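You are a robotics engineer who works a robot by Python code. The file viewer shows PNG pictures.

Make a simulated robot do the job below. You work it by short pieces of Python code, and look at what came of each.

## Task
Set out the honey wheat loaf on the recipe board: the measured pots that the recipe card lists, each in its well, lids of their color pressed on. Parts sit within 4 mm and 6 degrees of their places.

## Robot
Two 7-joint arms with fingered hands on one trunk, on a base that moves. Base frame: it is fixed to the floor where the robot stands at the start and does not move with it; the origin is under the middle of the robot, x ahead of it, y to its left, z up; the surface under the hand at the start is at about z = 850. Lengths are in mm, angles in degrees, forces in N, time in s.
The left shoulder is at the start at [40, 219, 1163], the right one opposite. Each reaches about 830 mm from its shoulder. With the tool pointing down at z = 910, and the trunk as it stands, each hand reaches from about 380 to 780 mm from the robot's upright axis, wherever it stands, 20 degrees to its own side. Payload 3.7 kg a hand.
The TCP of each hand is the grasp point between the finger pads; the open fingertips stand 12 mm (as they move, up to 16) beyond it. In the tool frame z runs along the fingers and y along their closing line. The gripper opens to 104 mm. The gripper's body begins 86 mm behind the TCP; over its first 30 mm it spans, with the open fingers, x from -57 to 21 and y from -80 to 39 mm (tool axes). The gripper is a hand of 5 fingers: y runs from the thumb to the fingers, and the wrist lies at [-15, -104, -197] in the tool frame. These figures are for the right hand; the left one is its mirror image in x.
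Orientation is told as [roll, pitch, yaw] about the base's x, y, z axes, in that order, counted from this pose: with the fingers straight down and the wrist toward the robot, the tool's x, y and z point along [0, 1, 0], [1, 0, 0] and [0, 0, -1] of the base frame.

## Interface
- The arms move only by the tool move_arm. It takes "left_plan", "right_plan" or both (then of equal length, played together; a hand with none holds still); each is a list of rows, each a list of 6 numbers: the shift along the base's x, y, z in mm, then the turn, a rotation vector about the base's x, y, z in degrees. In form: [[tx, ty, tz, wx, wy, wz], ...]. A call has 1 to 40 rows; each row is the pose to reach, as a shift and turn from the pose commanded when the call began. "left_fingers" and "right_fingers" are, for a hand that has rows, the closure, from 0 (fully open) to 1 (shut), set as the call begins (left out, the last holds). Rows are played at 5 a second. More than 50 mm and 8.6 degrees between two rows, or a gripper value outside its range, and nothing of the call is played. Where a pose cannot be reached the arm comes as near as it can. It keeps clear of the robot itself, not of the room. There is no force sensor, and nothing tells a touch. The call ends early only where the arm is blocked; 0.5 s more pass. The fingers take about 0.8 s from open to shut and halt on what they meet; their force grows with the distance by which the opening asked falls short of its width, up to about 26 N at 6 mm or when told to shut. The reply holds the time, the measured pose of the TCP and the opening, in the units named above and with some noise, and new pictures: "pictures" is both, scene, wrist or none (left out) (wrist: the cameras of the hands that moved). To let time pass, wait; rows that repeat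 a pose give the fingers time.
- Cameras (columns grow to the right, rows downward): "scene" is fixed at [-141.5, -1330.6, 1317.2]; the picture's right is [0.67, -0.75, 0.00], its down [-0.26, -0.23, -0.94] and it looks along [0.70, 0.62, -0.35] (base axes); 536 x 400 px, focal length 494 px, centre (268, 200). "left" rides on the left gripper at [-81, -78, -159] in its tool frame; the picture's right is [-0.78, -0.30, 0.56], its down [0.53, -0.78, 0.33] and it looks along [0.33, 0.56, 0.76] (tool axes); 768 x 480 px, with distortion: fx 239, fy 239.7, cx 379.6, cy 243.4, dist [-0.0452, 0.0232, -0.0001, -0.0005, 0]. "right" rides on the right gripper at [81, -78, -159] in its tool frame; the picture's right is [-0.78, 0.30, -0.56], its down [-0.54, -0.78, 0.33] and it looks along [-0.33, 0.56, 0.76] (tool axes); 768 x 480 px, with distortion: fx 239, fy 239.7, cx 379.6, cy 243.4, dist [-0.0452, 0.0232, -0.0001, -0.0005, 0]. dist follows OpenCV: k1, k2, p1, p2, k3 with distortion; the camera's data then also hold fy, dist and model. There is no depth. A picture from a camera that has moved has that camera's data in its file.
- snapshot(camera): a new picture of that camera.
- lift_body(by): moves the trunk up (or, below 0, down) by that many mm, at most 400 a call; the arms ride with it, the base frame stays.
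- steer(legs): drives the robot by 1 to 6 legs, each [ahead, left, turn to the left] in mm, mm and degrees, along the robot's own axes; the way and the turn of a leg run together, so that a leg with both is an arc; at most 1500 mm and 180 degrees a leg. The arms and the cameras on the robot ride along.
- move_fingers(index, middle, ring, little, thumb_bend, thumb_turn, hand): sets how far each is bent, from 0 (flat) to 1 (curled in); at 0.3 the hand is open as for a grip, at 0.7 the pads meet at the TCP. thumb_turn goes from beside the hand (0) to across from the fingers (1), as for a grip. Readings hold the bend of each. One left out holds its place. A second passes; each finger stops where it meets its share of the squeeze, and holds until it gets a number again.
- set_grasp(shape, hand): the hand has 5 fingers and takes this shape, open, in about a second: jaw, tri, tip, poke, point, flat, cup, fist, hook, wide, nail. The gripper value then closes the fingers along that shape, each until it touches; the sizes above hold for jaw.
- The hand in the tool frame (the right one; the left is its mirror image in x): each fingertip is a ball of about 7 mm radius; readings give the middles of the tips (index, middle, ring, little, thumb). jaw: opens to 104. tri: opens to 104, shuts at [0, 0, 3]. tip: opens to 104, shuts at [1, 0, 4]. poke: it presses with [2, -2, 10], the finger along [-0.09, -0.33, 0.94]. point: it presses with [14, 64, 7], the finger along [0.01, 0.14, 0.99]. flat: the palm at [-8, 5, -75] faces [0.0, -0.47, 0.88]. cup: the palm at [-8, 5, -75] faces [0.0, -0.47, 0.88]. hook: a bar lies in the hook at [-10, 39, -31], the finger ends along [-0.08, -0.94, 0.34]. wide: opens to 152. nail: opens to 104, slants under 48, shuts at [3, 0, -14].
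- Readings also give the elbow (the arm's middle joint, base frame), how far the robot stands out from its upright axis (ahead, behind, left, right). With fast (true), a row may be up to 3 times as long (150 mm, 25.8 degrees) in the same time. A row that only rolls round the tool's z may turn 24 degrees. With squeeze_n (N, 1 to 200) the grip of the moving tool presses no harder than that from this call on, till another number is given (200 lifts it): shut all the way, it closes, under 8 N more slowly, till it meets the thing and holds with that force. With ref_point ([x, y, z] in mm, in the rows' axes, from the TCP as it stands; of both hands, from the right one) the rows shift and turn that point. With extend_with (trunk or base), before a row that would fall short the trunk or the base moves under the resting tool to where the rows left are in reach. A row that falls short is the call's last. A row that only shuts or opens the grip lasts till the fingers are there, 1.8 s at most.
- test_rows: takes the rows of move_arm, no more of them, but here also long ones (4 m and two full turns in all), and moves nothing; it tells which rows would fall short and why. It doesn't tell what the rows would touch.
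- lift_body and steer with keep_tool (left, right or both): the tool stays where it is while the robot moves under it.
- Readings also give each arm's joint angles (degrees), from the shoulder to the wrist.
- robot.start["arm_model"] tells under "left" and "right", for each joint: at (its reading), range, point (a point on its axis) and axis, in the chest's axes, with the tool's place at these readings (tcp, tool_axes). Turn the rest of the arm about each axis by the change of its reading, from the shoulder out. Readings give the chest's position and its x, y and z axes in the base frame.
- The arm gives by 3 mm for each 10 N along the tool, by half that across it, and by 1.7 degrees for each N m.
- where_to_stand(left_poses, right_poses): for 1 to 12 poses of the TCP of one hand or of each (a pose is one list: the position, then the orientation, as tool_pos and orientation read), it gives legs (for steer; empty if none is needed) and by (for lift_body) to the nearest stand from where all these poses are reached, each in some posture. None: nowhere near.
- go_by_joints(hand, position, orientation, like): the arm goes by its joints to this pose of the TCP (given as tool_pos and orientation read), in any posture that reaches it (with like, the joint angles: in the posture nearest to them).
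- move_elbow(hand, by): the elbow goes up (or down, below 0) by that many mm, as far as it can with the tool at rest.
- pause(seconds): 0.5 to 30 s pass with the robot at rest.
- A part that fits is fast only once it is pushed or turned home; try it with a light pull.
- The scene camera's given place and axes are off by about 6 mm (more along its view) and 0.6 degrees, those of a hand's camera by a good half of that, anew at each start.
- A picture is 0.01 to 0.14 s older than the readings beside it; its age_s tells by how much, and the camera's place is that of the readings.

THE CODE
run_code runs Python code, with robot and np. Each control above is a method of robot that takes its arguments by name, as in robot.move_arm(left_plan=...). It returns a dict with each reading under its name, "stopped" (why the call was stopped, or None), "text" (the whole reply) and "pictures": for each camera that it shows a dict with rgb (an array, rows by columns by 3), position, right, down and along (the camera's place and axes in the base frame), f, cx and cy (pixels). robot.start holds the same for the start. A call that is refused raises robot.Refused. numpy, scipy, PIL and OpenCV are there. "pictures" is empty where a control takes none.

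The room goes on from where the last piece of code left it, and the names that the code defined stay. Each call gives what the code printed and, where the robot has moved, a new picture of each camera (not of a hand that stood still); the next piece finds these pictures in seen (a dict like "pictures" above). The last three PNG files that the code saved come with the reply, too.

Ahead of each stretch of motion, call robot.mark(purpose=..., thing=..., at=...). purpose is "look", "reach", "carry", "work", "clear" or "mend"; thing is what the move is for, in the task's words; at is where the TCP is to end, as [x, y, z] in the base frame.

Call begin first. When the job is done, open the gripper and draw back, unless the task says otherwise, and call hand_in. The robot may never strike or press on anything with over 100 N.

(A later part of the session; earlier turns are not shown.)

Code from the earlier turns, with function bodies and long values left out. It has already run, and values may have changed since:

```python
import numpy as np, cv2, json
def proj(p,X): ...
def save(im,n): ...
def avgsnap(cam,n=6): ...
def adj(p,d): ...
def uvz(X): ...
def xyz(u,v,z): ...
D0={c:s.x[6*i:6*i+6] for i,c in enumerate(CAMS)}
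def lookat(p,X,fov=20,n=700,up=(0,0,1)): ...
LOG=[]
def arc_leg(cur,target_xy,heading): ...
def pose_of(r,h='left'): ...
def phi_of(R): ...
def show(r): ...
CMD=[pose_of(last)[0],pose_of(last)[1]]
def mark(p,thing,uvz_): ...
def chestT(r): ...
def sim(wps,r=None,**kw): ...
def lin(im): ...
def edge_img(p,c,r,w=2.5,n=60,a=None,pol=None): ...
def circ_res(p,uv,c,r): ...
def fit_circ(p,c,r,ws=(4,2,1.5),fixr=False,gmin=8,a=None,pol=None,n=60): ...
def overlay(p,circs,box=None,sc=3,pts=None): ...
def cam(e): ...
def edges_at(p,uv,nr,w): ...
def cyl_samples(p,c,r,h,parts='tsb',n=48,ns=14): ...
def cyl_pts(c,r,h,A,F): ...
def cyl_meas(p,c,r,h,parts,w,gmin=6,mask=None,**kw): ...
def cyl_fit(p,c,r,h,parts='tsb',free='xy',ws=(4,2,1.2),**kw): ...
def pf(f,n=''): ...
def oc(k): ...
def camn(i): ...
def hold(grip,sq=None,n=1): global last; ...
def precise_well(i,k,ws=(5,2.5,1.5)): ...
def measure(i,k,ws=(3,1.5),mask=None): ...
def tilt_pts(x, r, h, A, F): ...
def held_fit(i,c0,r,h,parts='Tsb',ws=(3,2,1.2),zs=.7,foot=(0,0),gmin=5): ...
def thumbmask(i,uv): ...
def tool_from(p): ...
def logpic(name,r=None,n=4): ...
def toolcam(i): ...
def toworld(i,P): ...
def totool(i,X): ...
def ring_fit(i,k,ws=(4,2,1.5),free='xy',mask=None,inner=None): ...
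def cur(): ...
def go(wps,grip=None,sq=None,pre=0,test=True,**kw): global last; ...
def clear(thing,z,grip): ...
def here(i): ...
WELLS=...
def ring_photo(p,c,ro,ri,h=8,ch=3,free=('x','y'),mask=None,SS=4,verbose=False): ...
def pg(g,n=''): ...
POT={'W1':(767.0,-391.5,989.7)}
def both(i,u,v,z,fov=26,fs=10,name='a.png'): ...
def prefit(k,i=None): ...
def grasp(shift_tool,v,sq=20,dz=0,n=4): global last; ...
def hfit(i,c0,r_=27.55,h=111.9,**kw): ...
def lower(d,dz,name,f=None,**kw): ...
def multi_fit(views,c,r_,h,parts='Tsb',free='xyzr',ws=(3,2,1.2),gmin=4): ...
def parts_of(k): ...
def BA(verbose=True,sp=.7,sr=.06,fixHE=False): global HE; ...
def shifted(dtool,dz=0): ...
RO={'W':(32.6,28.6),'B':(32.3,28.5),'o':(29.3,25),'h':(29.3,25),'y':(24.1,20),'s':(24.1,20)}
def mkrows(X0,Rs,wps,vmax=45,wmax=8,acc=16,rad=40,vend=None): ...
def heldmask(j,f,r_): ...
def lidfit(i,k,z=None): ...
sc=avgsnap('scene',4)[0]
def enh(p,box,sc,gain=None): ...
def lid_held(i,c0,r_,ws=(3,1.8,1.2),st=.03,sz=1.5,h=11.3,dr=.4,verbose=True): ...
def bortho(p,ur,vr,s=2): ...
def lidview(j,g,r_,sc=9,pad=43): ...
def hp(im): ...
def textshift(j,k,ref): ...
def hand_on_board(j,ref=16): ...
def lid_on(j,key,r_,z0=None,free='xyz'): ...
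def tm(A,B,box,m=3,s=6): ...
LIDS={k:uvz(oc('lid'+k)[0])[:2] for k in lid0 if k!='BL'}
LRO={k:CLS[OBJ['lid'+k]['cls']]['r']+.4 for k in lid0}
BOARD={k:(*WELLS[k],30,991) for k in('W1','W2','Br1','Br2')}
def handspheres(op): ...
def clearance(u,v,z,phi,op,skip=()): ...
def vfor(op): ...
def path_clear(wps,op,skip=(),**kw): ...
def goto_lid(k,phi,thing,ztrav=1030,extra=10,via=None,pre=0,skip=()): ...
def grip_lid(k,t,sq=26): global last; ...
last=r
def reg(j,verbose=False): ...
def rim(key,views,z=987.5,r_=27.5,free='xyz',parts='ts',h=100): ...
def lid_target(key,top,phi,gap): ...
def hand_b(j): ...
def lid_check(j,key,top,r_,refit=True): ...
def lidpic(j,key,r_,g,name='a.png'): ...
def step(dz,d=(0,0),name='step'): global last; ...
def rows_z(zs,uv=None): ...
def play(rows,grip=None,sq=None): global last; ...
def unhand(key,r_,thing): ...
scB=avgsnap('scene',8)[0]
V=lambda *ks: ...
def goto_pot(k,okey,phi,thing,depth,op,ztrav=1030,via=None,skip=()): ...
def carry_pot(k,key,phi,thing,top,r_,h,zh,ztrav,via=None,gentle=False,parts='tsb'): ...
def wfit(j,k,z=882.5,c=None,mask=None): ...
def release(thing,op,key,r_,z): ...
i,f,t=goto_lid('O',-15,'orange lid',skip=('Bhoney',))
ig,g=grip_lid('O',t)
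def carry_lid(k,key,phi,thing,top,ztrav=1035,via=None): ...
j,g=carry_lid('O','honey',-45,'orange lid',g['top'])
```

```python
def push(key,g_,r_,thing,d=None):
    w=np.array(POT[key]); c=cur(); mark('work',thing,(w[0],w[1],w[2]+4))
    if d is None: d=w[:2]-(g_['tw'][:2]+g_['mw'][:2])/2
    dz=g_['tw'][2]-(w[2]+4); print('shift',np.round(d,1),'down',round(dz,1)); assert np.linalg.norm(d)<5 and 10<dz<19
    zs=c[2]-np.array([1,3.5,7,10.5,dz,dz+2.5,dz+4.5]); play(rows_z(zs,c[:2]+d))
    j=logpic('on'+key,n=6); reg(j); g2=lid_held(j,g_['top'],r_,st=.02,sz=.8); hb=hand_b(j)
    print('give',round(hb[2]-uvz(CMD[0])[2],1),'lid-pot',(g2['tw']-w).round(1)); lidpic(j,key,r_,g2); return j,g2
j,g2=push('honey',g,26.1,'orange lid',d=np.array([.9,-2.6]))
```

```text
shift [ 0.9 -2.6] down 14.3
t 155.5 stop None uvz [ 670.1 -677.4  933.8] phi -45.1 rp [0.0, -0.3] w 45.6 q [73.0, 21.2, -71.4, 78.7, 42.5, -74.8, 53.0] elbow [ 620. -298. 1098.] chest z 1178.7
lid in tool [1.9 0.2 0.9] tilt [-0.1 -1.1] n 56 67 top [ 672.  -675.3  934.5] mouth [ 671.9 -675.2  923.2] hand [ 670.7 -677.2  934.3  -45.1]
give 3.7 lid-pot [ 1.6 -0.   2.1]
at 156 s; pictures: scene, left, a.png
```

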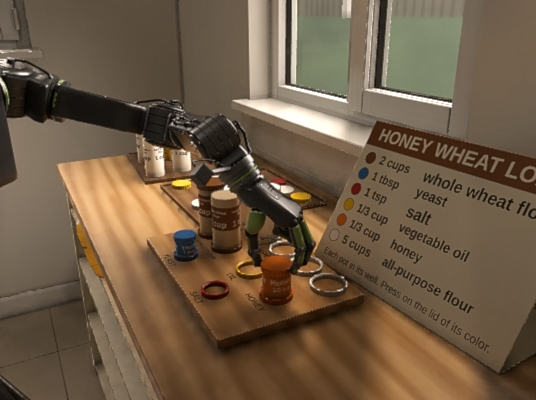

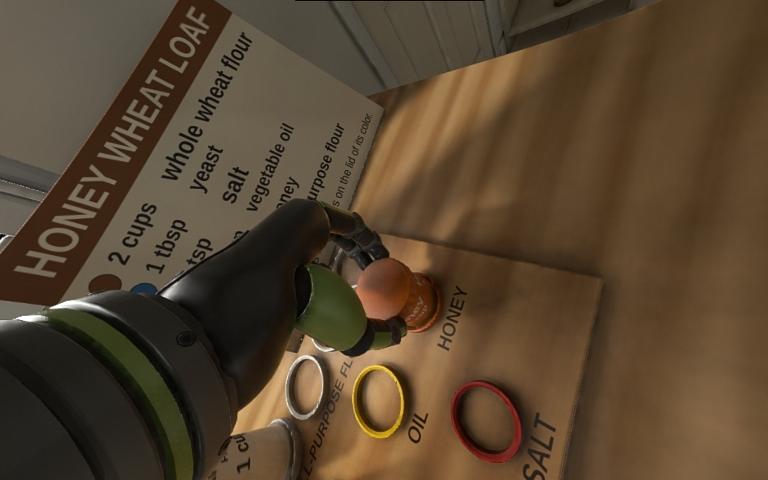

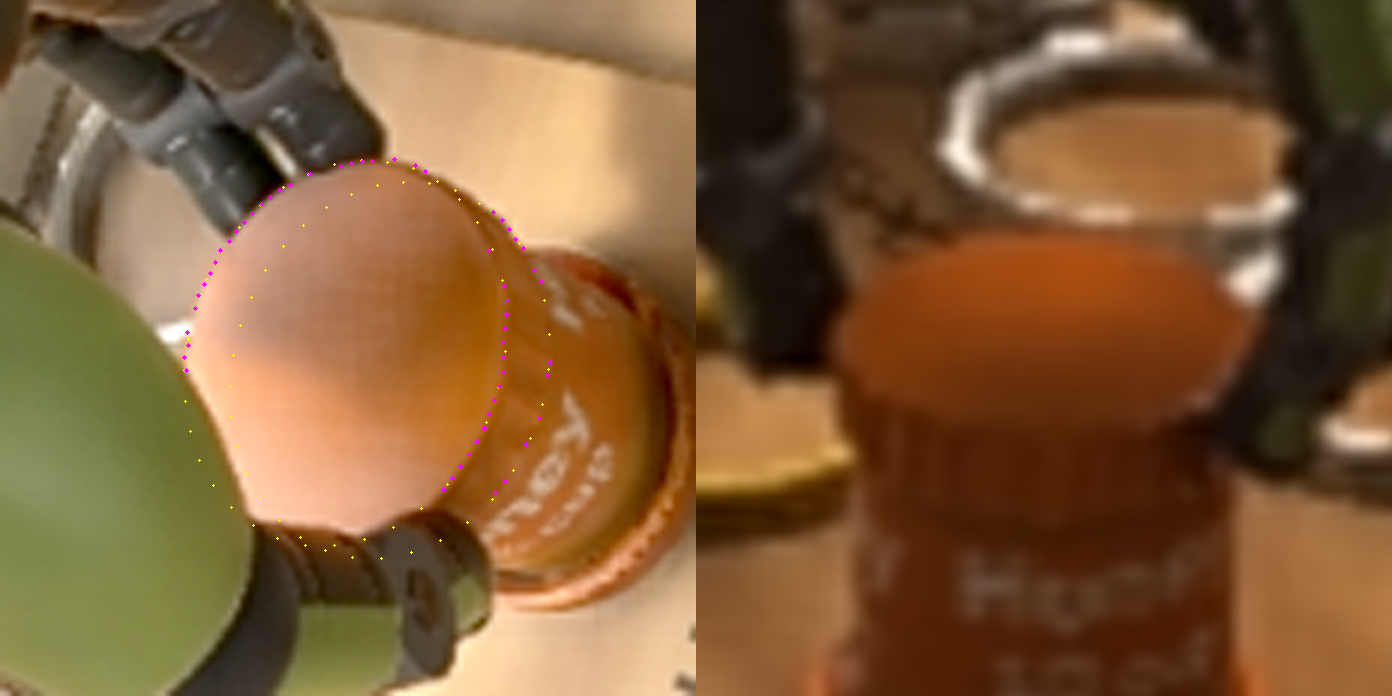

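```python
def unroll(p,uv_,r_,z0,z1,s=12,span=35):
    c=xyz(uv_[0],uv_[1],0); d=p['position'][:2]-c[:2]; a0=np.arctan2(d[1],d[0]); A=a0+np.radians(np.linspace(-span,span,120)); Z=np.arange(z1,z0,-1/s)
    Ag,Zg=np.meshgrid(A,Z); uv=proj(p,np.stack([c[0]+r_*np.cos(Ag),c[1]+r_*np.sin(Ag),Zg],-1).reshape(-1,3)).reshape(Ag.shape+(2,)).astype(np.float32)
    im=cv2.remap(p['rgb'],uv[...,0],uv[...,1],cv2.INTER_CUBIC).astype(float); im=np.clip(255*(im/np.percentile(im,99.5))**.7,0,255).astype(np.uint8)
    for z in range(int(z0)+1,int(z1)+1):
        y=int((z1-z)*s); cv2.line(im,(0,y),(10 if z%5==0 else 4,y),(0,255,255),1)
        if z%5==0: cv2.putText(im,str(z),(12,y+4),0,.4,(0,255,255),1)
    return im
idx={l['name']:k for k,l in enumerate(LOG)}
scN=avgsnap('scene',10)[0]; SC=lambda s_:adj(s_,D0['scene'])
ims=[unroll(camn(21),POT['Br1'],27.5,945,1000),unroll(camn(33),POT['Br1'],27.5,945,1000),unroll(camn(33),POT['Br2'],27.5,945,1000),unroll(camn(idx['unBr1']),POT['Br1'],27.5,945,1000),unroll(camn(idx['unBr1']),POT['Br1'],30,945,1000),
unroll(SC(sc),POT['Br2'],27.5,945,1000),unroll(SC(scB),POT['Br2'],27.5,945,1000),unroll(SC(scB),POT['Br1'],27.5,945,1000),unroll(SC(scB),POT['Br1'],30,945,1000)]
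save(np.hstack(ims),'a.png')
ims=[unroll(camn(29),POT['yeast'],19,875,930),unroll(camn(37),POT['yeast'],19,875,930),unroll(camn(37),POT['yeast'],21.4,875,930),unroll(SC(sc),POT['yeast'],19,875,930),unroll(SC(scB),POT['yeast'],19,875,930),unroll(SC(scB),POT['yeast'],21.4,875,930),
unroll(camn(idx['relhoney']),POT['honey'],23.8,890,945),unroll(camn(j),POT['honey'],23.8,890,945),unroll(camn(j),POT['honey'],26.4,890,945),unroll(SC(scN),POT['honey'],23.8,890,945),unroll(SC(scN),POT['honey'],26.4,890,945)]
save(np.hstack(ims),'b.png')
```

```text
at 156 s; pictures: a.png, b.png
```

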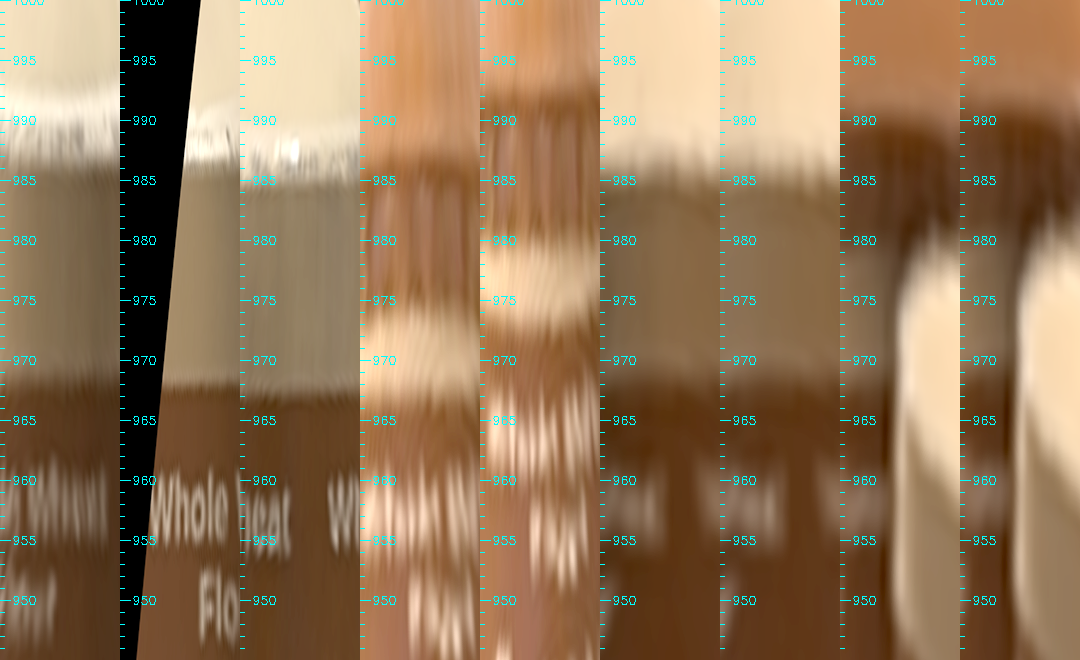

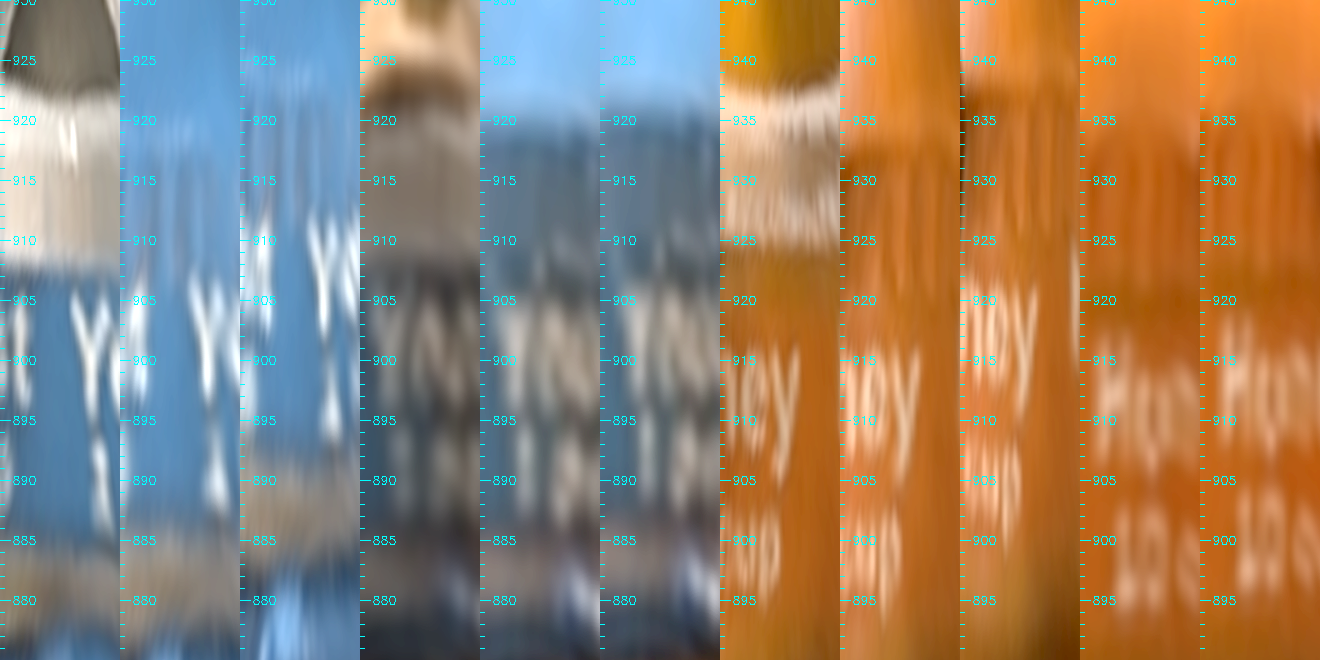

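```python
j,f,on=unhand('honey',26.1,'orange lid'); scA=avgsnap('scene',10)[0]; ja=j
print('scene lid shift',tm(scN['rgb'],scA['rgb'],(266,268,286,282),2,10),'pot',tm(scN['rgb'],scA['rgb'],(266,284,288,302),2,10))
ims=[unroll(camn(idx['relhoney']),POT['honey'],23.8,890,945),unroll(camn(j-1),POT['honey'],23.8,890,945),unroll(camn(j),POT['honey'],23.8,890,945),unroll(camn(j-1),POT['honey'],26.4,890,945),unroll(camn(j),POT['honey'],26.4,890,945),unroll(SC(scN),POT['honey'],23.8,890,945),unroll(SC(scA),POT['honey'],23.8,890,945),unroll(SC(scN),POT['honey'],26.4,890,945),unroll(SC(scA),POT['honey'],26.4,890,945)]
save(np.hstack(ims),'b.png')
```

```text
t 156.8 stop None uvz [ 671.  -675.1  952.9] phi -45.0 rp [0.0, -0.3] w 63.9 q [74.4, 21.8, -70.3, 79.9, 43.8, -76.9, 52.4] elbow [ 623. -300. 1102.] chest z 1177.1
honey lid top free fit [ 672.8 -675.5  932.6] on pot axis [ 670.5 -675.5  936.3] n 71 82 shift [-0. -0.]
scene lid shift (np.float64(-0.1), np.float64(0.1), 0.94) pot (np.float64(0.0), np.float64(0.0), 1.0)
at 157 s; pictures: scene, left, b.png
```

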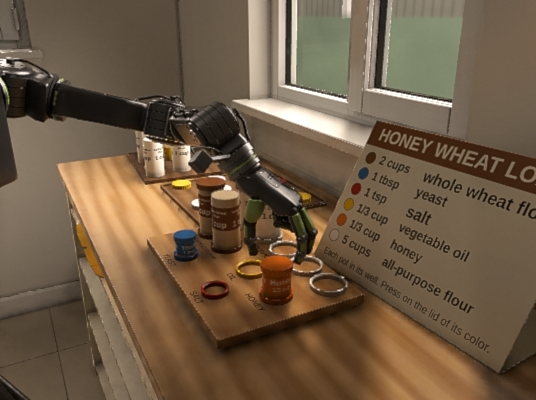

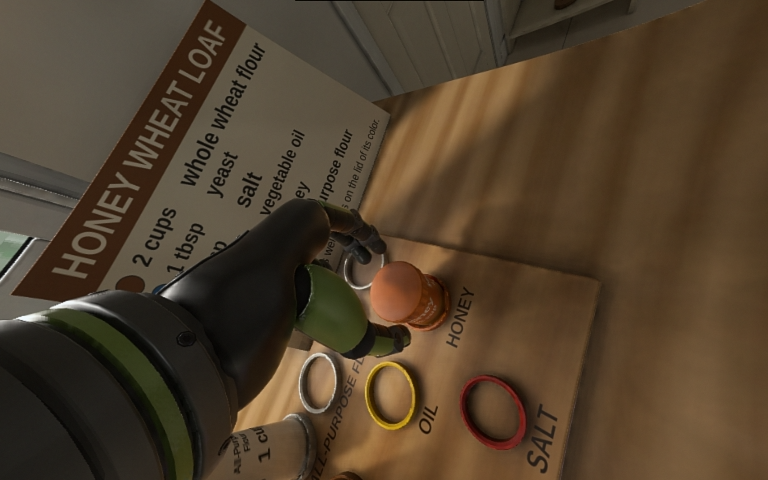

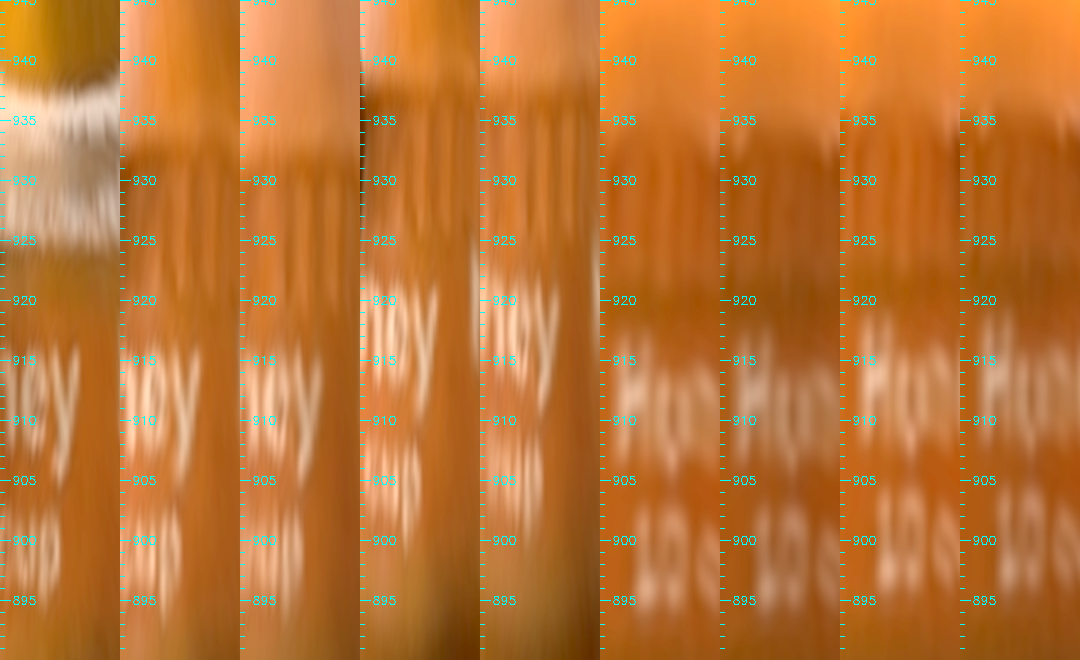

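```python
def press(key,thing,depth=10.5,look=False):
    w=POT[key]; zt=w[2]+4; z0=cur()[2]; mark('work',thing,(w[0],w[1],zt+11))
    dn=[z0,z0,z0,zt+11.5,zt+11-depth*.35,zt+11-depth*.7,zt+11-depth,zt+11-depth]
    play(rows_z(dn),grip=.985,sq=200); jp=logpic('press'+key,n=3); reg(jp); hb=hand_b(jp); zr=(hb[2]+last['left_tool_pos'][2])/2
    print('pressed at',hb.round(1),'tips',last['left_fingertips'][0],last['left_fingertips'][4],'force ~',round((zr-cur()[2])/.3),'N; touch - rim',round(zr-7-np.mean([last['left_fingertips'][a][2] for a in(0,1,4)])-w[2],1))
    mark('clear',thing,(w[0],w[1],zt+25)); play(rows_z([zt+6,zt+13,zt+25])); return jp
jp=press('honey','orange lid'); scB=avgsnap('scene',10)[0]
print('scene lid shift',tm(scA['rgb'],scB['rgb'],(266,268,286,282),2,10),'pot',tm(scA['rgb'],scB['rgb'],(266,284,288,302),2,10))
save(np.hstack([lookat(SC(s_),xyz(*POT['honey'])-[0,0,15],6,600)['rgb'] for s_ in (scA,scB)]),'b.png')
print([(ph,clearance(786.5,355.2,903,ph,66,('Toil2',))) for ph in range(0,80,10)])
```

```text
t 160.7 stop None uvz [ 673.  -675.1  945.7] phi -44.9 rp [-0.2, -0.9] w 0.0 q [73.4, 21.9, -70.3, 79.5, 42.7, -75.5, 52.5] elbow [ 619. -297. 1097.] chest z 1177.2
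pressed at [ 671.5 -674.2  946.7] tips [-9.3, 0.0, 3.6] [0.0, -2.3, 1.9] force ~ 31 N; touch - rim 4.2
t 161.7 stop None uvz [ 670.7 -674.4  963.1] phi -45.0 rp [-0.1, -0.3] w 0.0 q [74.9, 21.7, -69.5, 80.2, 44.2, -78.1, 51.9] elbow [ 623. -297. 1107.] chest z 1177.6
scene lid shift (np.float64(-1.0), np.float64(0.0), 0.95) pot (np.float64(-0.4), np.float64(0.0), 0.92)
[(0, (6, 'Tsalt2')), (10, (6, 'Tsalt2')), (20, (8, 'Tsalt2')), (30, (13, 'Tsalt2')), (40, (15, 'TB')), (50, (16, 'TB')), (60, (19, 'TB')), (70, (19, 'Toil1'))]
at 162 s; pictures: scene, left, b.png
```

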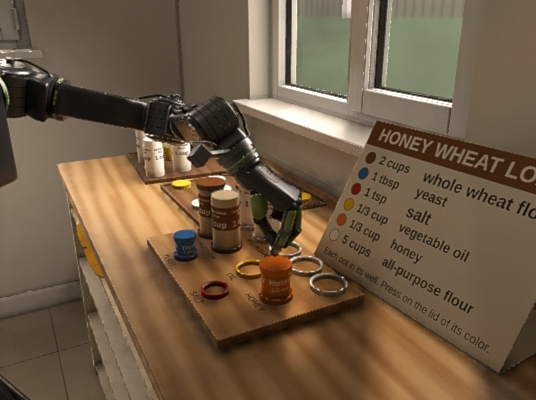

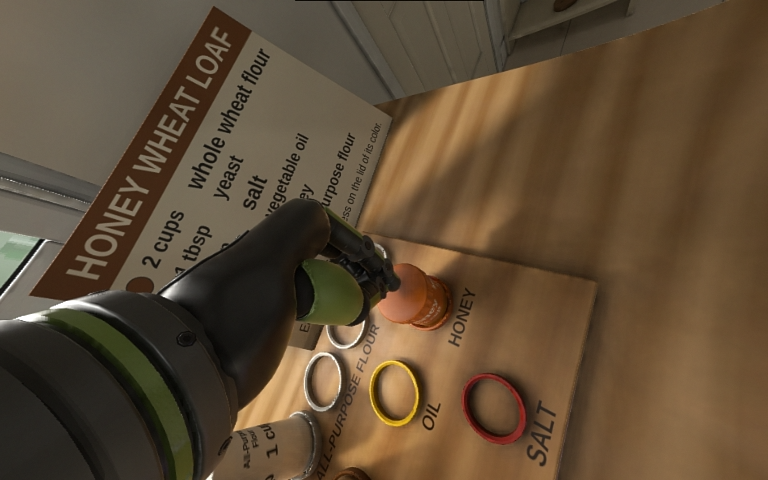

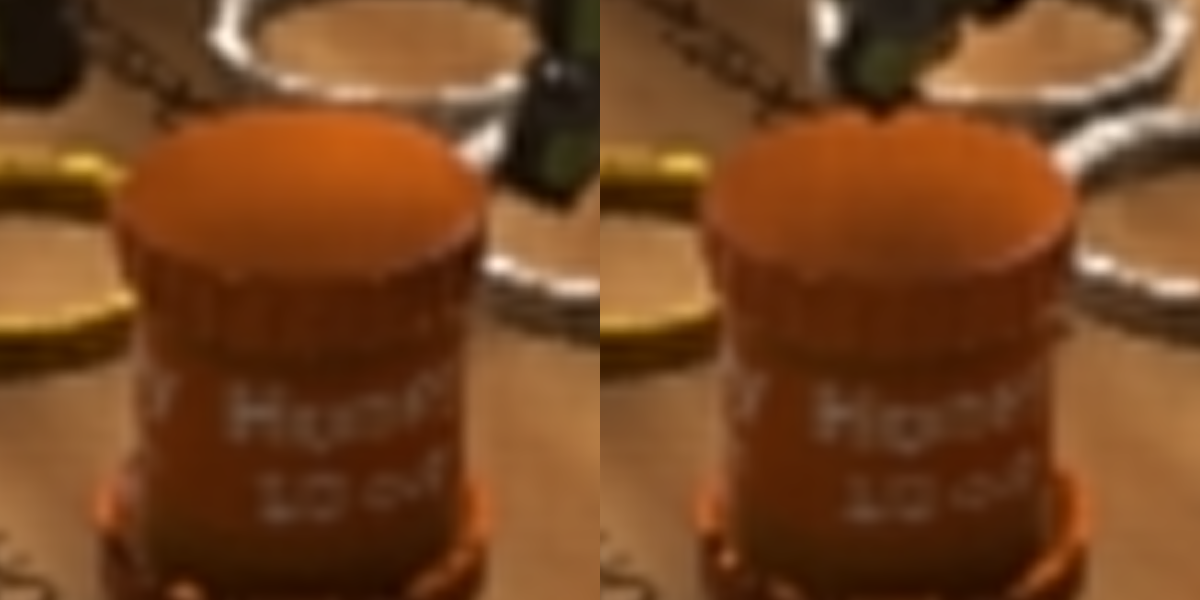

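```python
def press(key,thing,depth=11,look=False):
    w=POT[key]; zt=w[2]+4; z0=cur()[2]; mark('work',thing,(w[0],w[1],zt+11))
    dn=[z0-.3,z0-.6,z0-1.5,zt+11.5,zt+11-depth*.35,zt+11-depth*.7,zt+11-depth]
    play(rows_z(dn),grip=.92,sq=200); jp=logpic('press'+key,n=3); reg(jp); hb=hand_b(jp); zr=(hb[2]+last['left_tool_pos'][2])/2
    print('pressed at',hb.round(1),'tips',last['left_fingertips'][0],last['left_fingertips'][4],'force ~',round((zr-cur()[2])/.3),'N; touch - rim',round(zr-7-np.mean([last['left_fingertips'][a][2] for a in(0,1,4)])-w[2],1))
    mark('clear',thing,(w[0],w[1],zt+25)); play(rows_z([zt+6,zt+13,zt+25])); return jp
i,f,t=goto_pot('oil2','soil2',50,'1/3 cup oil pot',14,66,via=[(800,-100,1035,0)],skip=('Bhoney',))
p=camn(i); save(np.hstack([overlay(p,[],(320,210,480,370),4,f['uv']),lookat(p,xyz(795,264,890),22,640)['rgb']]),'a.png')
```

```text
rows 29 q [  92.  109. -116.   35.   95.  -41.   24.] min [  64.   21. -116.   35.   45.  -93.   24.] max [ 92. 127. -55. 121.  95. -41.  63.] err 0.0 elbow [ 481.  110. 1166.] zmin 1114.0
path clearance (16, 'TB') [786.0, 355.0, 903.0, 50.0]
t 168.8 stop None uvz [783.7 357.2 902.8] phi 49.8 rp [0.1, 0.0] w 66.6 q [95.4, 110.3, -114.3, 36.0, 89.6, -42.5, 24.9] elbow [ 477.  114. 1162.] chest z 1177.0
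oil2 (array([785.4, 354.5, 917. ]), 'r', 23.8, 'h', 57.5, 'n', 57, 62, 'e', np.float64(0.13))
in tool [ -0.5  -0.8 -14.3] [785.5 355.4 902.7  49.7]
at 169 s; pictures: scene, left, a.png
```

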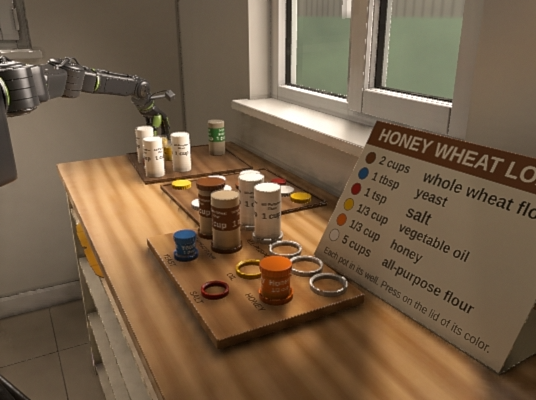

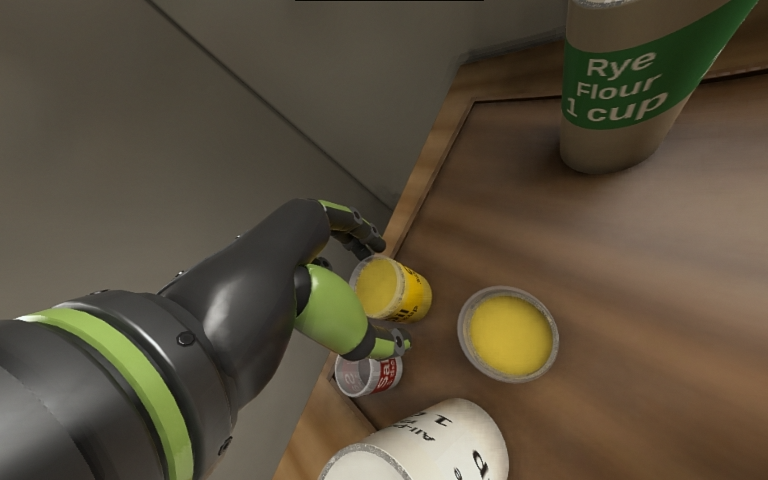

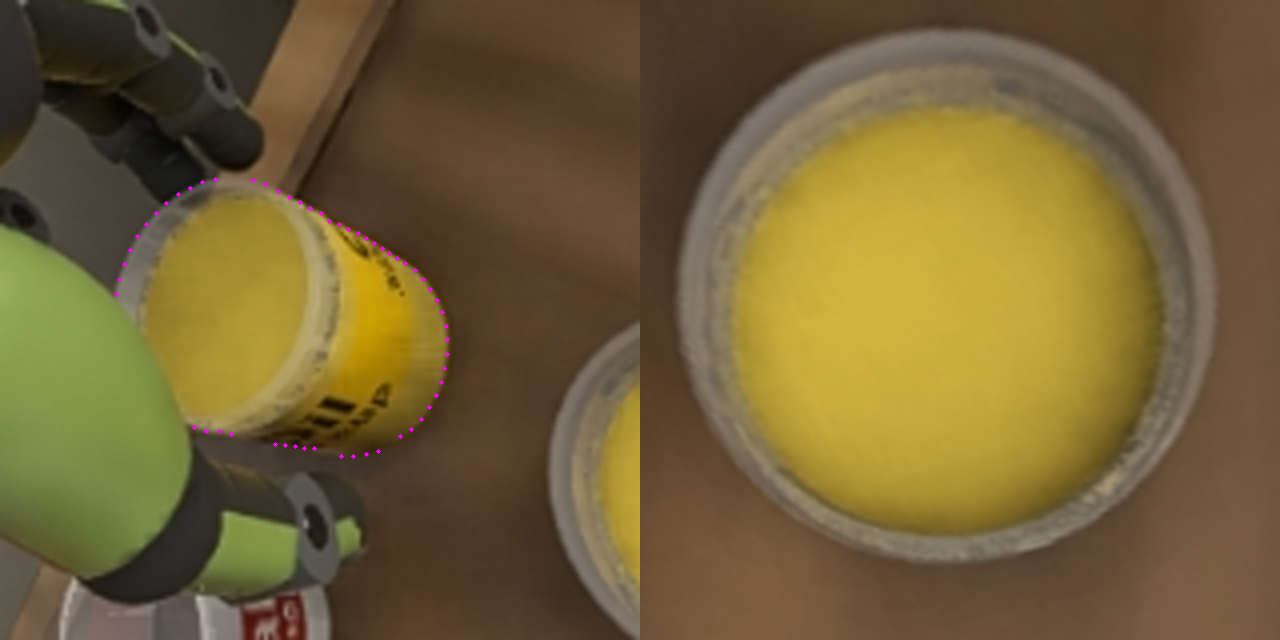

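```python
hold(.62,15); ig=logpic('gripOil'); f=hfit(ig,[0,0,-14.3],23.8,57.5,parts='tsb',zs=.3); assert 36<last['left_width']<46
i,f=carry_pot('oil2','oil',-45,'1/3 cup oil pot',f['top'],23.8,57.5,937,1062,via=[(790,-100,1062,0)],gentle=True)
d=np.array(WELLS['oil'])-f['fw'][:2]; print(d,hand_b(i))
save(overlay(camn(i),[(xyz(*WELLS[k],882.5),RO[k[0]][0]) for k in WELLS],(300,180,540,420),5,f['uv']),'a.png')
```

```text
t 170.1 stop None uvz [784.3 357.1 903.2] phi 49.8 rp [0.0, 0.0] w 39.4 q [95.5, 110.2, -114.2, 35.9, 89.6, -42.6, 24.8] elbow [ 478.  113. 1163.] chest z 1177.0
tips [[-8.2, 25.8, 3.8], [8.9, 26.2, 4.2], [23.9, -6.9, -60.7], [36.3, -6.9, -67.2], [-0.3, -30.4, 2.9]]
top [  0.3  -1.2 -14.3] foot [ 0.1 -0.9 43.2] 65 69 world [785.9 354.8 918.1] [786.1 354.9 860.6] hand [786.8 355.5 903.8  49.8]
rows 34 q [ 65.  36. -63.  99.  42. -81.  53.] min [  65.   34. -110.   38.   42.  -98.   23.] max [ 92. 127. -47. 122.  88. -44.  59.] err 0.0 elbow [ 634. -211. 1071.] zmin 1071.0
path clearance (33, 'Bhoney') [672.0, -581.0, 937.0, -45.0]
t 178.1 stop None uvz [ 670.6 -579.8  936.8] phi -44.7 rp [-0.1, -0.2] w 40.7 q [64.9, 36.8, -63.4, 100.7, 41.9, -81.3, 53.6] elbow [ 638. -213. 1068.] chest z 1175.7
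top [ -0.   -2.3 -14.5] foot [-1.4 -1.9 43. ] 56 58 world [ 670.1 -578.8  952.7] [ 669.5 -580.3  895.2] hand [ 672.8 -580.4  938.3  -44.8]
[2.03713522 0.12520377] [ 671.75726268 -580.45535973  938.22834699]
at 178 s; pictures: scene, left, a.png
```

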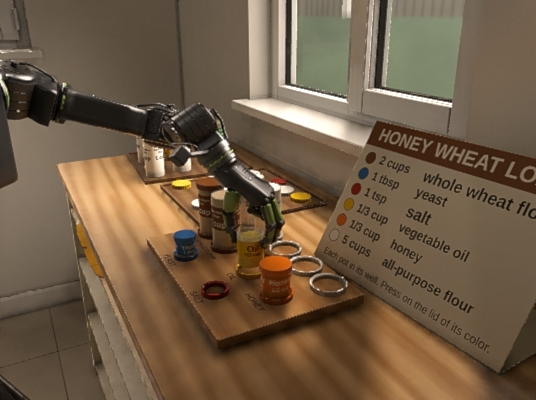

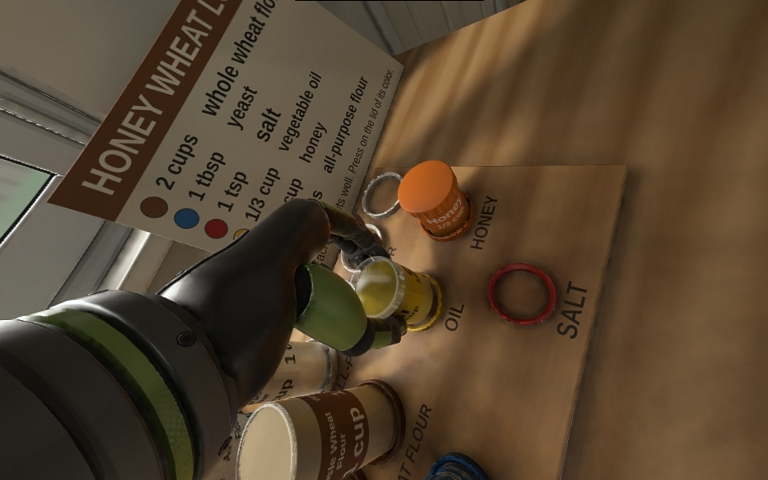

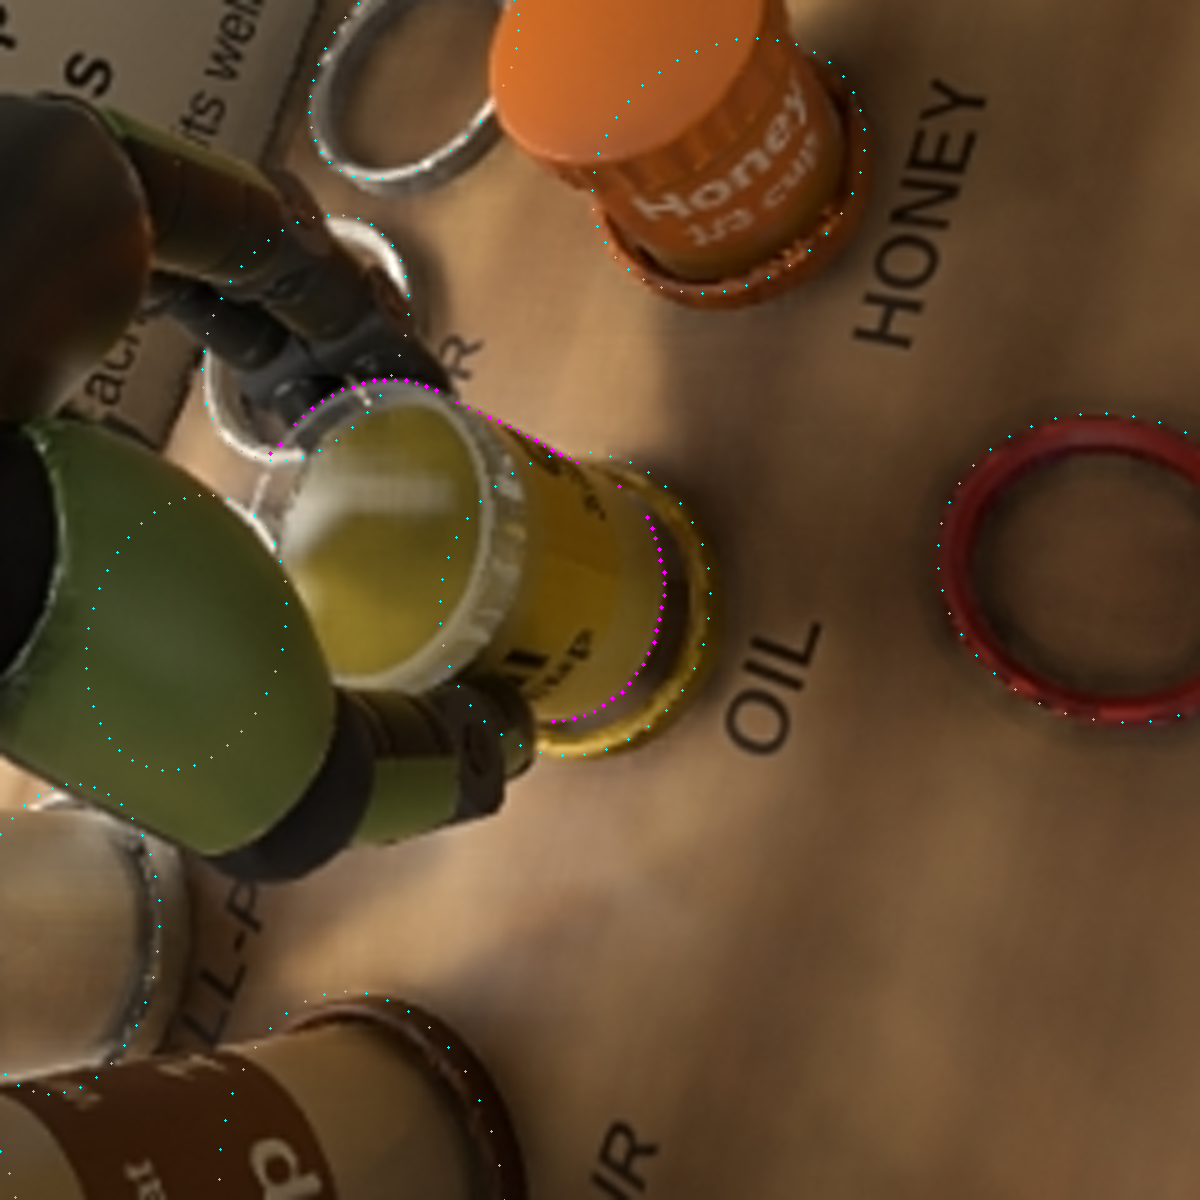

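```python
i=lower((1.8,0),-21,'setOil'); reg(i); print(hand_b(i).round(1)); both(i,*WELLS['oil'],895,22,8)
for k in ['Y1','Y2']: print(k,[(ph,clearance(*LIDS[k],870.7,ph,2*LRO[k]+9,('L'+k,))) for ph in range(-90,61,10)])
```

```text
t 179.2 stop None uvz [ 673.9 -580.1  917. ] phi -44.8 rp [-0.1, -0.2] w 40.8 q [62.8, 36.9, -64.1, 99.9, 40.1, -79.0, 53.8] elbow [ 634. -205. 1064.] chest z 1175.7
hand [ 674.1 -580.   917.8  -44.8] cmd [ 674.  -581.2  916. ]
[ 673.6 -579.7  918.8]
Y1 [(-90, (-3, 'rim')), (-80, (-3, 'rim')), (-70, (-3, 'rim')), (-60, (-3, 'rim')), (-50, (-3, 'rim')), (-40, (-2, 'rim')), (-30, (2, 'rim')), (-20, (1, 'rim')), (-10, (0, 'rim')), (0, (-1, 'rim')), (10, (0, 'rim')), (20, (1, 'rim')), (30, (-1, 'rim')), (40, (-2, 'rim')), (50, (-2, 'rim')), (60, (-2, 'rim'))]
Y2 [(-90, (-7, 'LW5')), (-80, (-9, 'LW5')), (-70, (-9, 'LW5')), (-60, (-5, 'LW5')), (-50, (0, 'LW5')), (-40, (4, 'rim')), (-30, (2, 'rim')), (-20, (0, 'rim')), (-10, (0, 'rim')), (0, (1, 'rim')), (10, (0, 'rim')), (20, (0, 'rim')), (30, (1, 'rim')), (40, (4, 'rim')), (50, (6, 'rim')), (60, (3, 'rim'))]
at 179 s; pictures: scene, left, a.png
```

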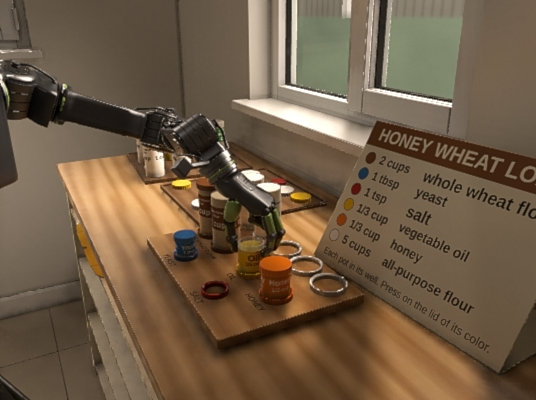

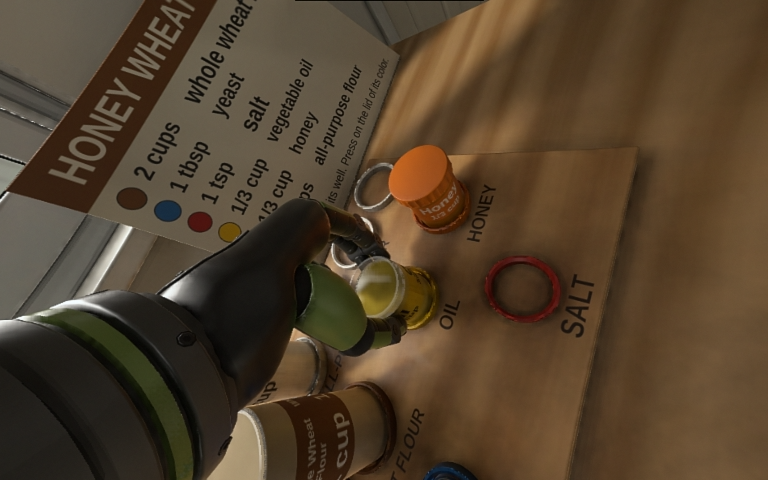

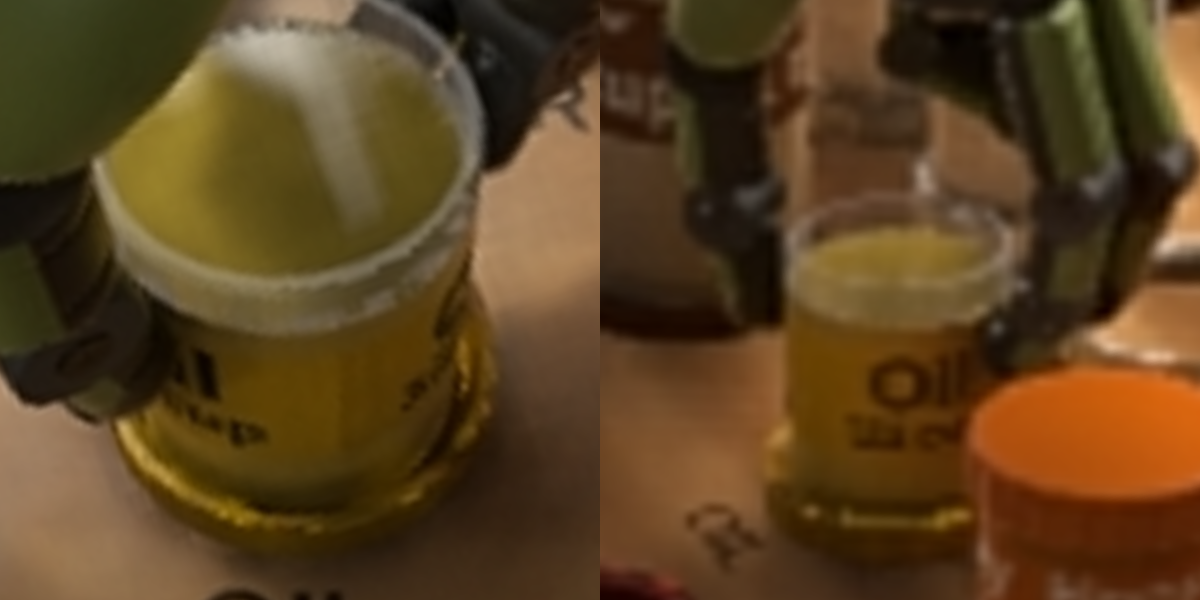

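```python
j=release('1/3 cup oil pot',62,'oil',23.8,932.4)
LIDS['Y1']=LIDS['Y1']+[.8,-.4]
i,f,t=goto_lid('Y1',-28,'yellow lid',extra=8.5,skip=('Boil',))
save(overlay(camn(i),[],(320,200,480,390),5,f['uv']),'b.png')
```

```text
t 180.5 stop None uvz [ 673.7 -580.1  917. ] phi -44.7 rp [-0.1, -0.2] w 63.0 q [62.7, 36.9, -64.1, 99.8, 40.1, -78.9, 53.7] elbow [ 633. -206. 1064.] chest z 1175.7
tips [[-8.8, 37.7, 3.9], [9.5, 37.7, 4.3], [24.4, -6.2, -59.6], [37.2, -8.8, -62.5], [0.4, -38.8, 3.0]]
rim (array([ 671.7, -578.7,  932.4]), 'r', 23.8, 'h', 47.4, 'n', 37, 41, 'e', np.float64(0.23))
rows 20 q [  66.  123. -102.  109.   94.  -18.   -3.] min [  55.   36. -102.   99.   42.  -91.   -7.] max [ 73. 132. -47. 130. 105. -18.  53.] err 0.0 elbow [ 421.  129. 1234.] zmin 1069.0
path clearance (3, 'rim') [730.0, -24.0, 871.0, -28.0]
t 185.4 stop None uvz [727.9 -21.3 872.1] phi -28.2 rp [-0.1, -0.2] w 62.3 q [69.8, 123.6, -104.1, 108.8, 95.0, -20.1, -5.2] elbow [ 411.  130. 1229.] chest z 1176.7
lidY1 (array([728.8, -22.8, 870.2]), 'r', np.float64(26.09), 'h', 0, 'n', 41, 46, 'e', np.float64(0.17))
in tool [-0.9  1.1  1.6] [728.2 -21.4 871.8 -28.2]
[[-8.8, 37.7, 3.9], [9.5, 37.7, 4.3], [24.8, -7.4, -55.2], [35.9, -8.0, -62.6], [0.6, -38.1, 3.0]]
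at 185 s; pictures: scene, left, b.png
```

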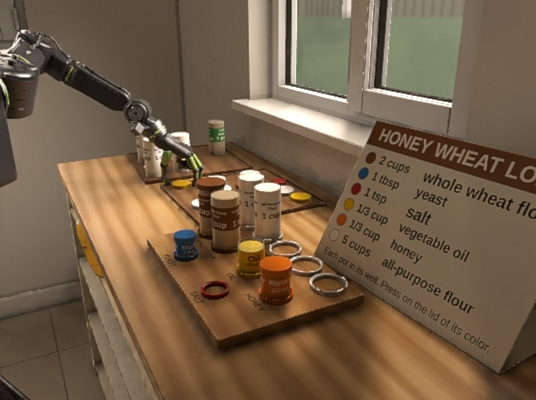

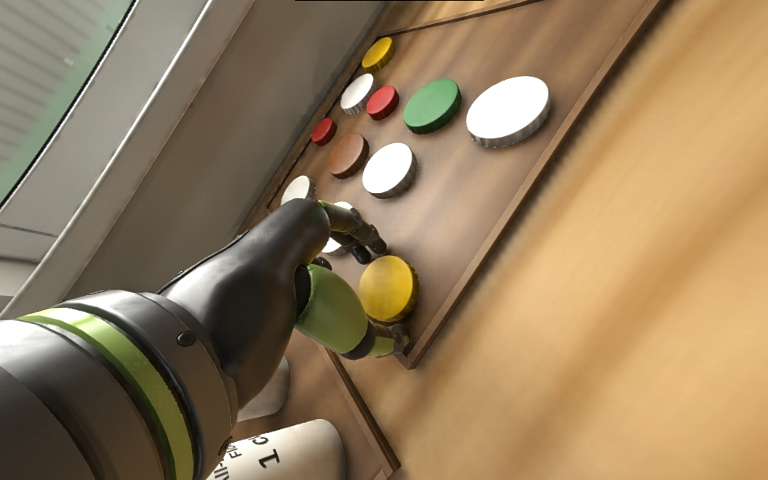

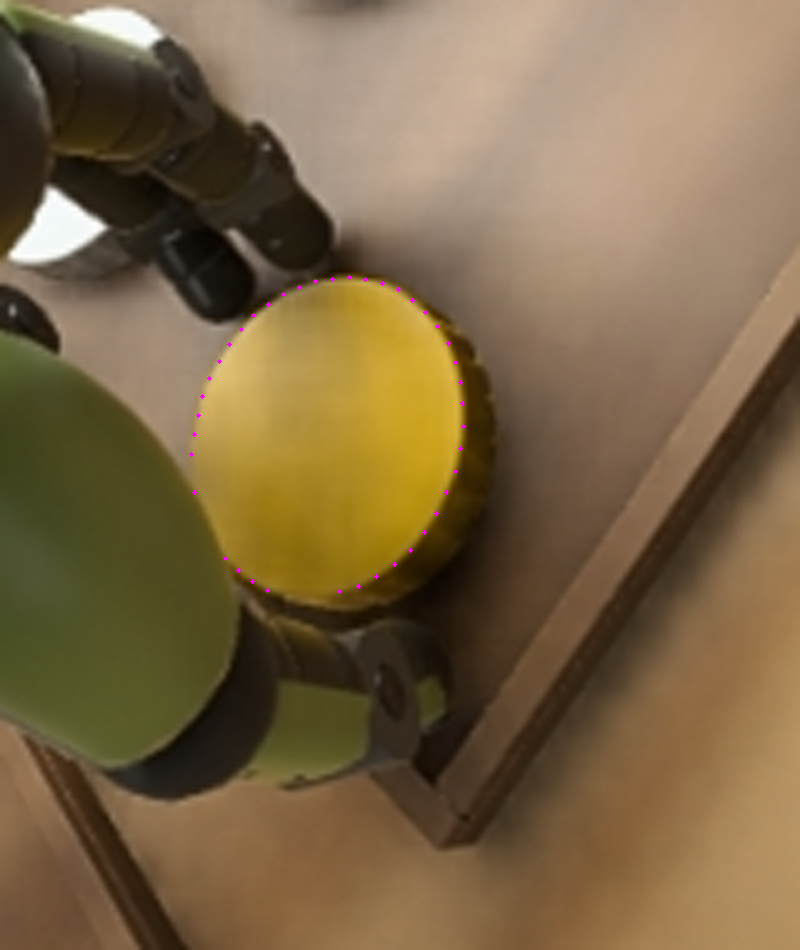

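```python
def grip_lid(k,t,sq=26):
    global last
    d=CMD[1]@np.r_[t[0]-.6,t[1]+.3,0]; d=d if np.linalg.norm(d)>1 else np.zeros(3)
    zr=(last['left_tool_pos'][2]+LOG[-1]['X'][2])/2
    if zr>871.3: d[2]=870.7-zr
    row=[float(a) for a in d]+[0,0,0]
    last=robot.move_arm(left_plan=[row]*4,left_fingers=vfor(2*LRO[k]-9),squeeze_n=sq); CMD[0]=CMD[0]+d; show(last); print('tips',last['left_fingertips'])
    ig=logpic('grip'+k,n=6); r_=LRO[k]-.4; z=totool(ig,xyz(*LIDS[k],870.2))[2]
    g_=lid_held(ig,[.6,-.3,z],r_,st=.01,sz=.5); save(lidview(ig,g_,r_,6,50),'b.png')
    assert abs(last['left_width']-(2*LRO[k]-8))<4 and np.linalg.norm(g_['top'][:2])<4.5
    return ig,g_
ig,g=grip_lid('Y1',t)
j,g=carry_lid('Y1','oil',-45,'yellow lid',g['top'])
```

```text
t 187.4 stop None uvz [730.5 -24.9 870.6] phi -28.1 rp [-0.1, -0.2] w 44.8 q [69.2, 122.8, -103.8, 108.9, 93.4, -19.6, -3.0] elbow [ 420.  135. 1230.] chest z 1176.7
tips [[-9.4, 29.9, 3.7], [7.7, 28.7, 3.8], [24.9, -5.4, -64.2], [37.0, -6.5, -70.2], [-0.6, -32.1, 3.7]]
lid in tool [-0.2 -0.5  0.7] tilt [ 1.  -1.4] n 79 84 top [730.5 -25.6 870.2] mouth [730.4 -25.3 858.9] hand [731.  -25.6 870.9 -28.1]
rows 20 q [ 61.  33. -55. 100.  39. -86.  48.] min [  48.   33. -101.  100.   39.  -97.   -5.] max [ 69. 132. -35. 130. 105. -22.  49.] err 0.0 elbow [ 628. -217. 1053.] zmin 1053.0
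path clearance (32, 'BBr1') [687.0, -439.0, 1035.0, -41.0]
t 192.9 stop None uvz [ 672.6 -579.4  952.3] phi -44.7 rp [-0.2, 0.0] w 45.4 q [62.6, 35.4, -57.3, 101.1, 41.2, -85.3, 50.3] elbow [ 631. -215. 1060.] chest z 1175.0
lid in tool [ 0.  -0.1  0.7] tilt [ 3.6 -0.6] n 62 74 top [ 672.9 -577.9  951.5] mouth [ 673.3 -577.4  940.2] hand [ 673.5 -577.6  952.2  -44.7]
registered True hand [ 672.9 -578.1  952.2] cmd [ 672.1 -578.9  950.6] lid-pot [ 1.2  0.7 19.1]
[[-8.3, 30.4, 3.4], [8.9, 29.6, 3.6], [25.0, -4.5, -65.0], [36.5, -5.0, -70.6], [-0.6, -32.1, 3.7]]
at 193 s; pictures: scene, left, b.png, a.png
```

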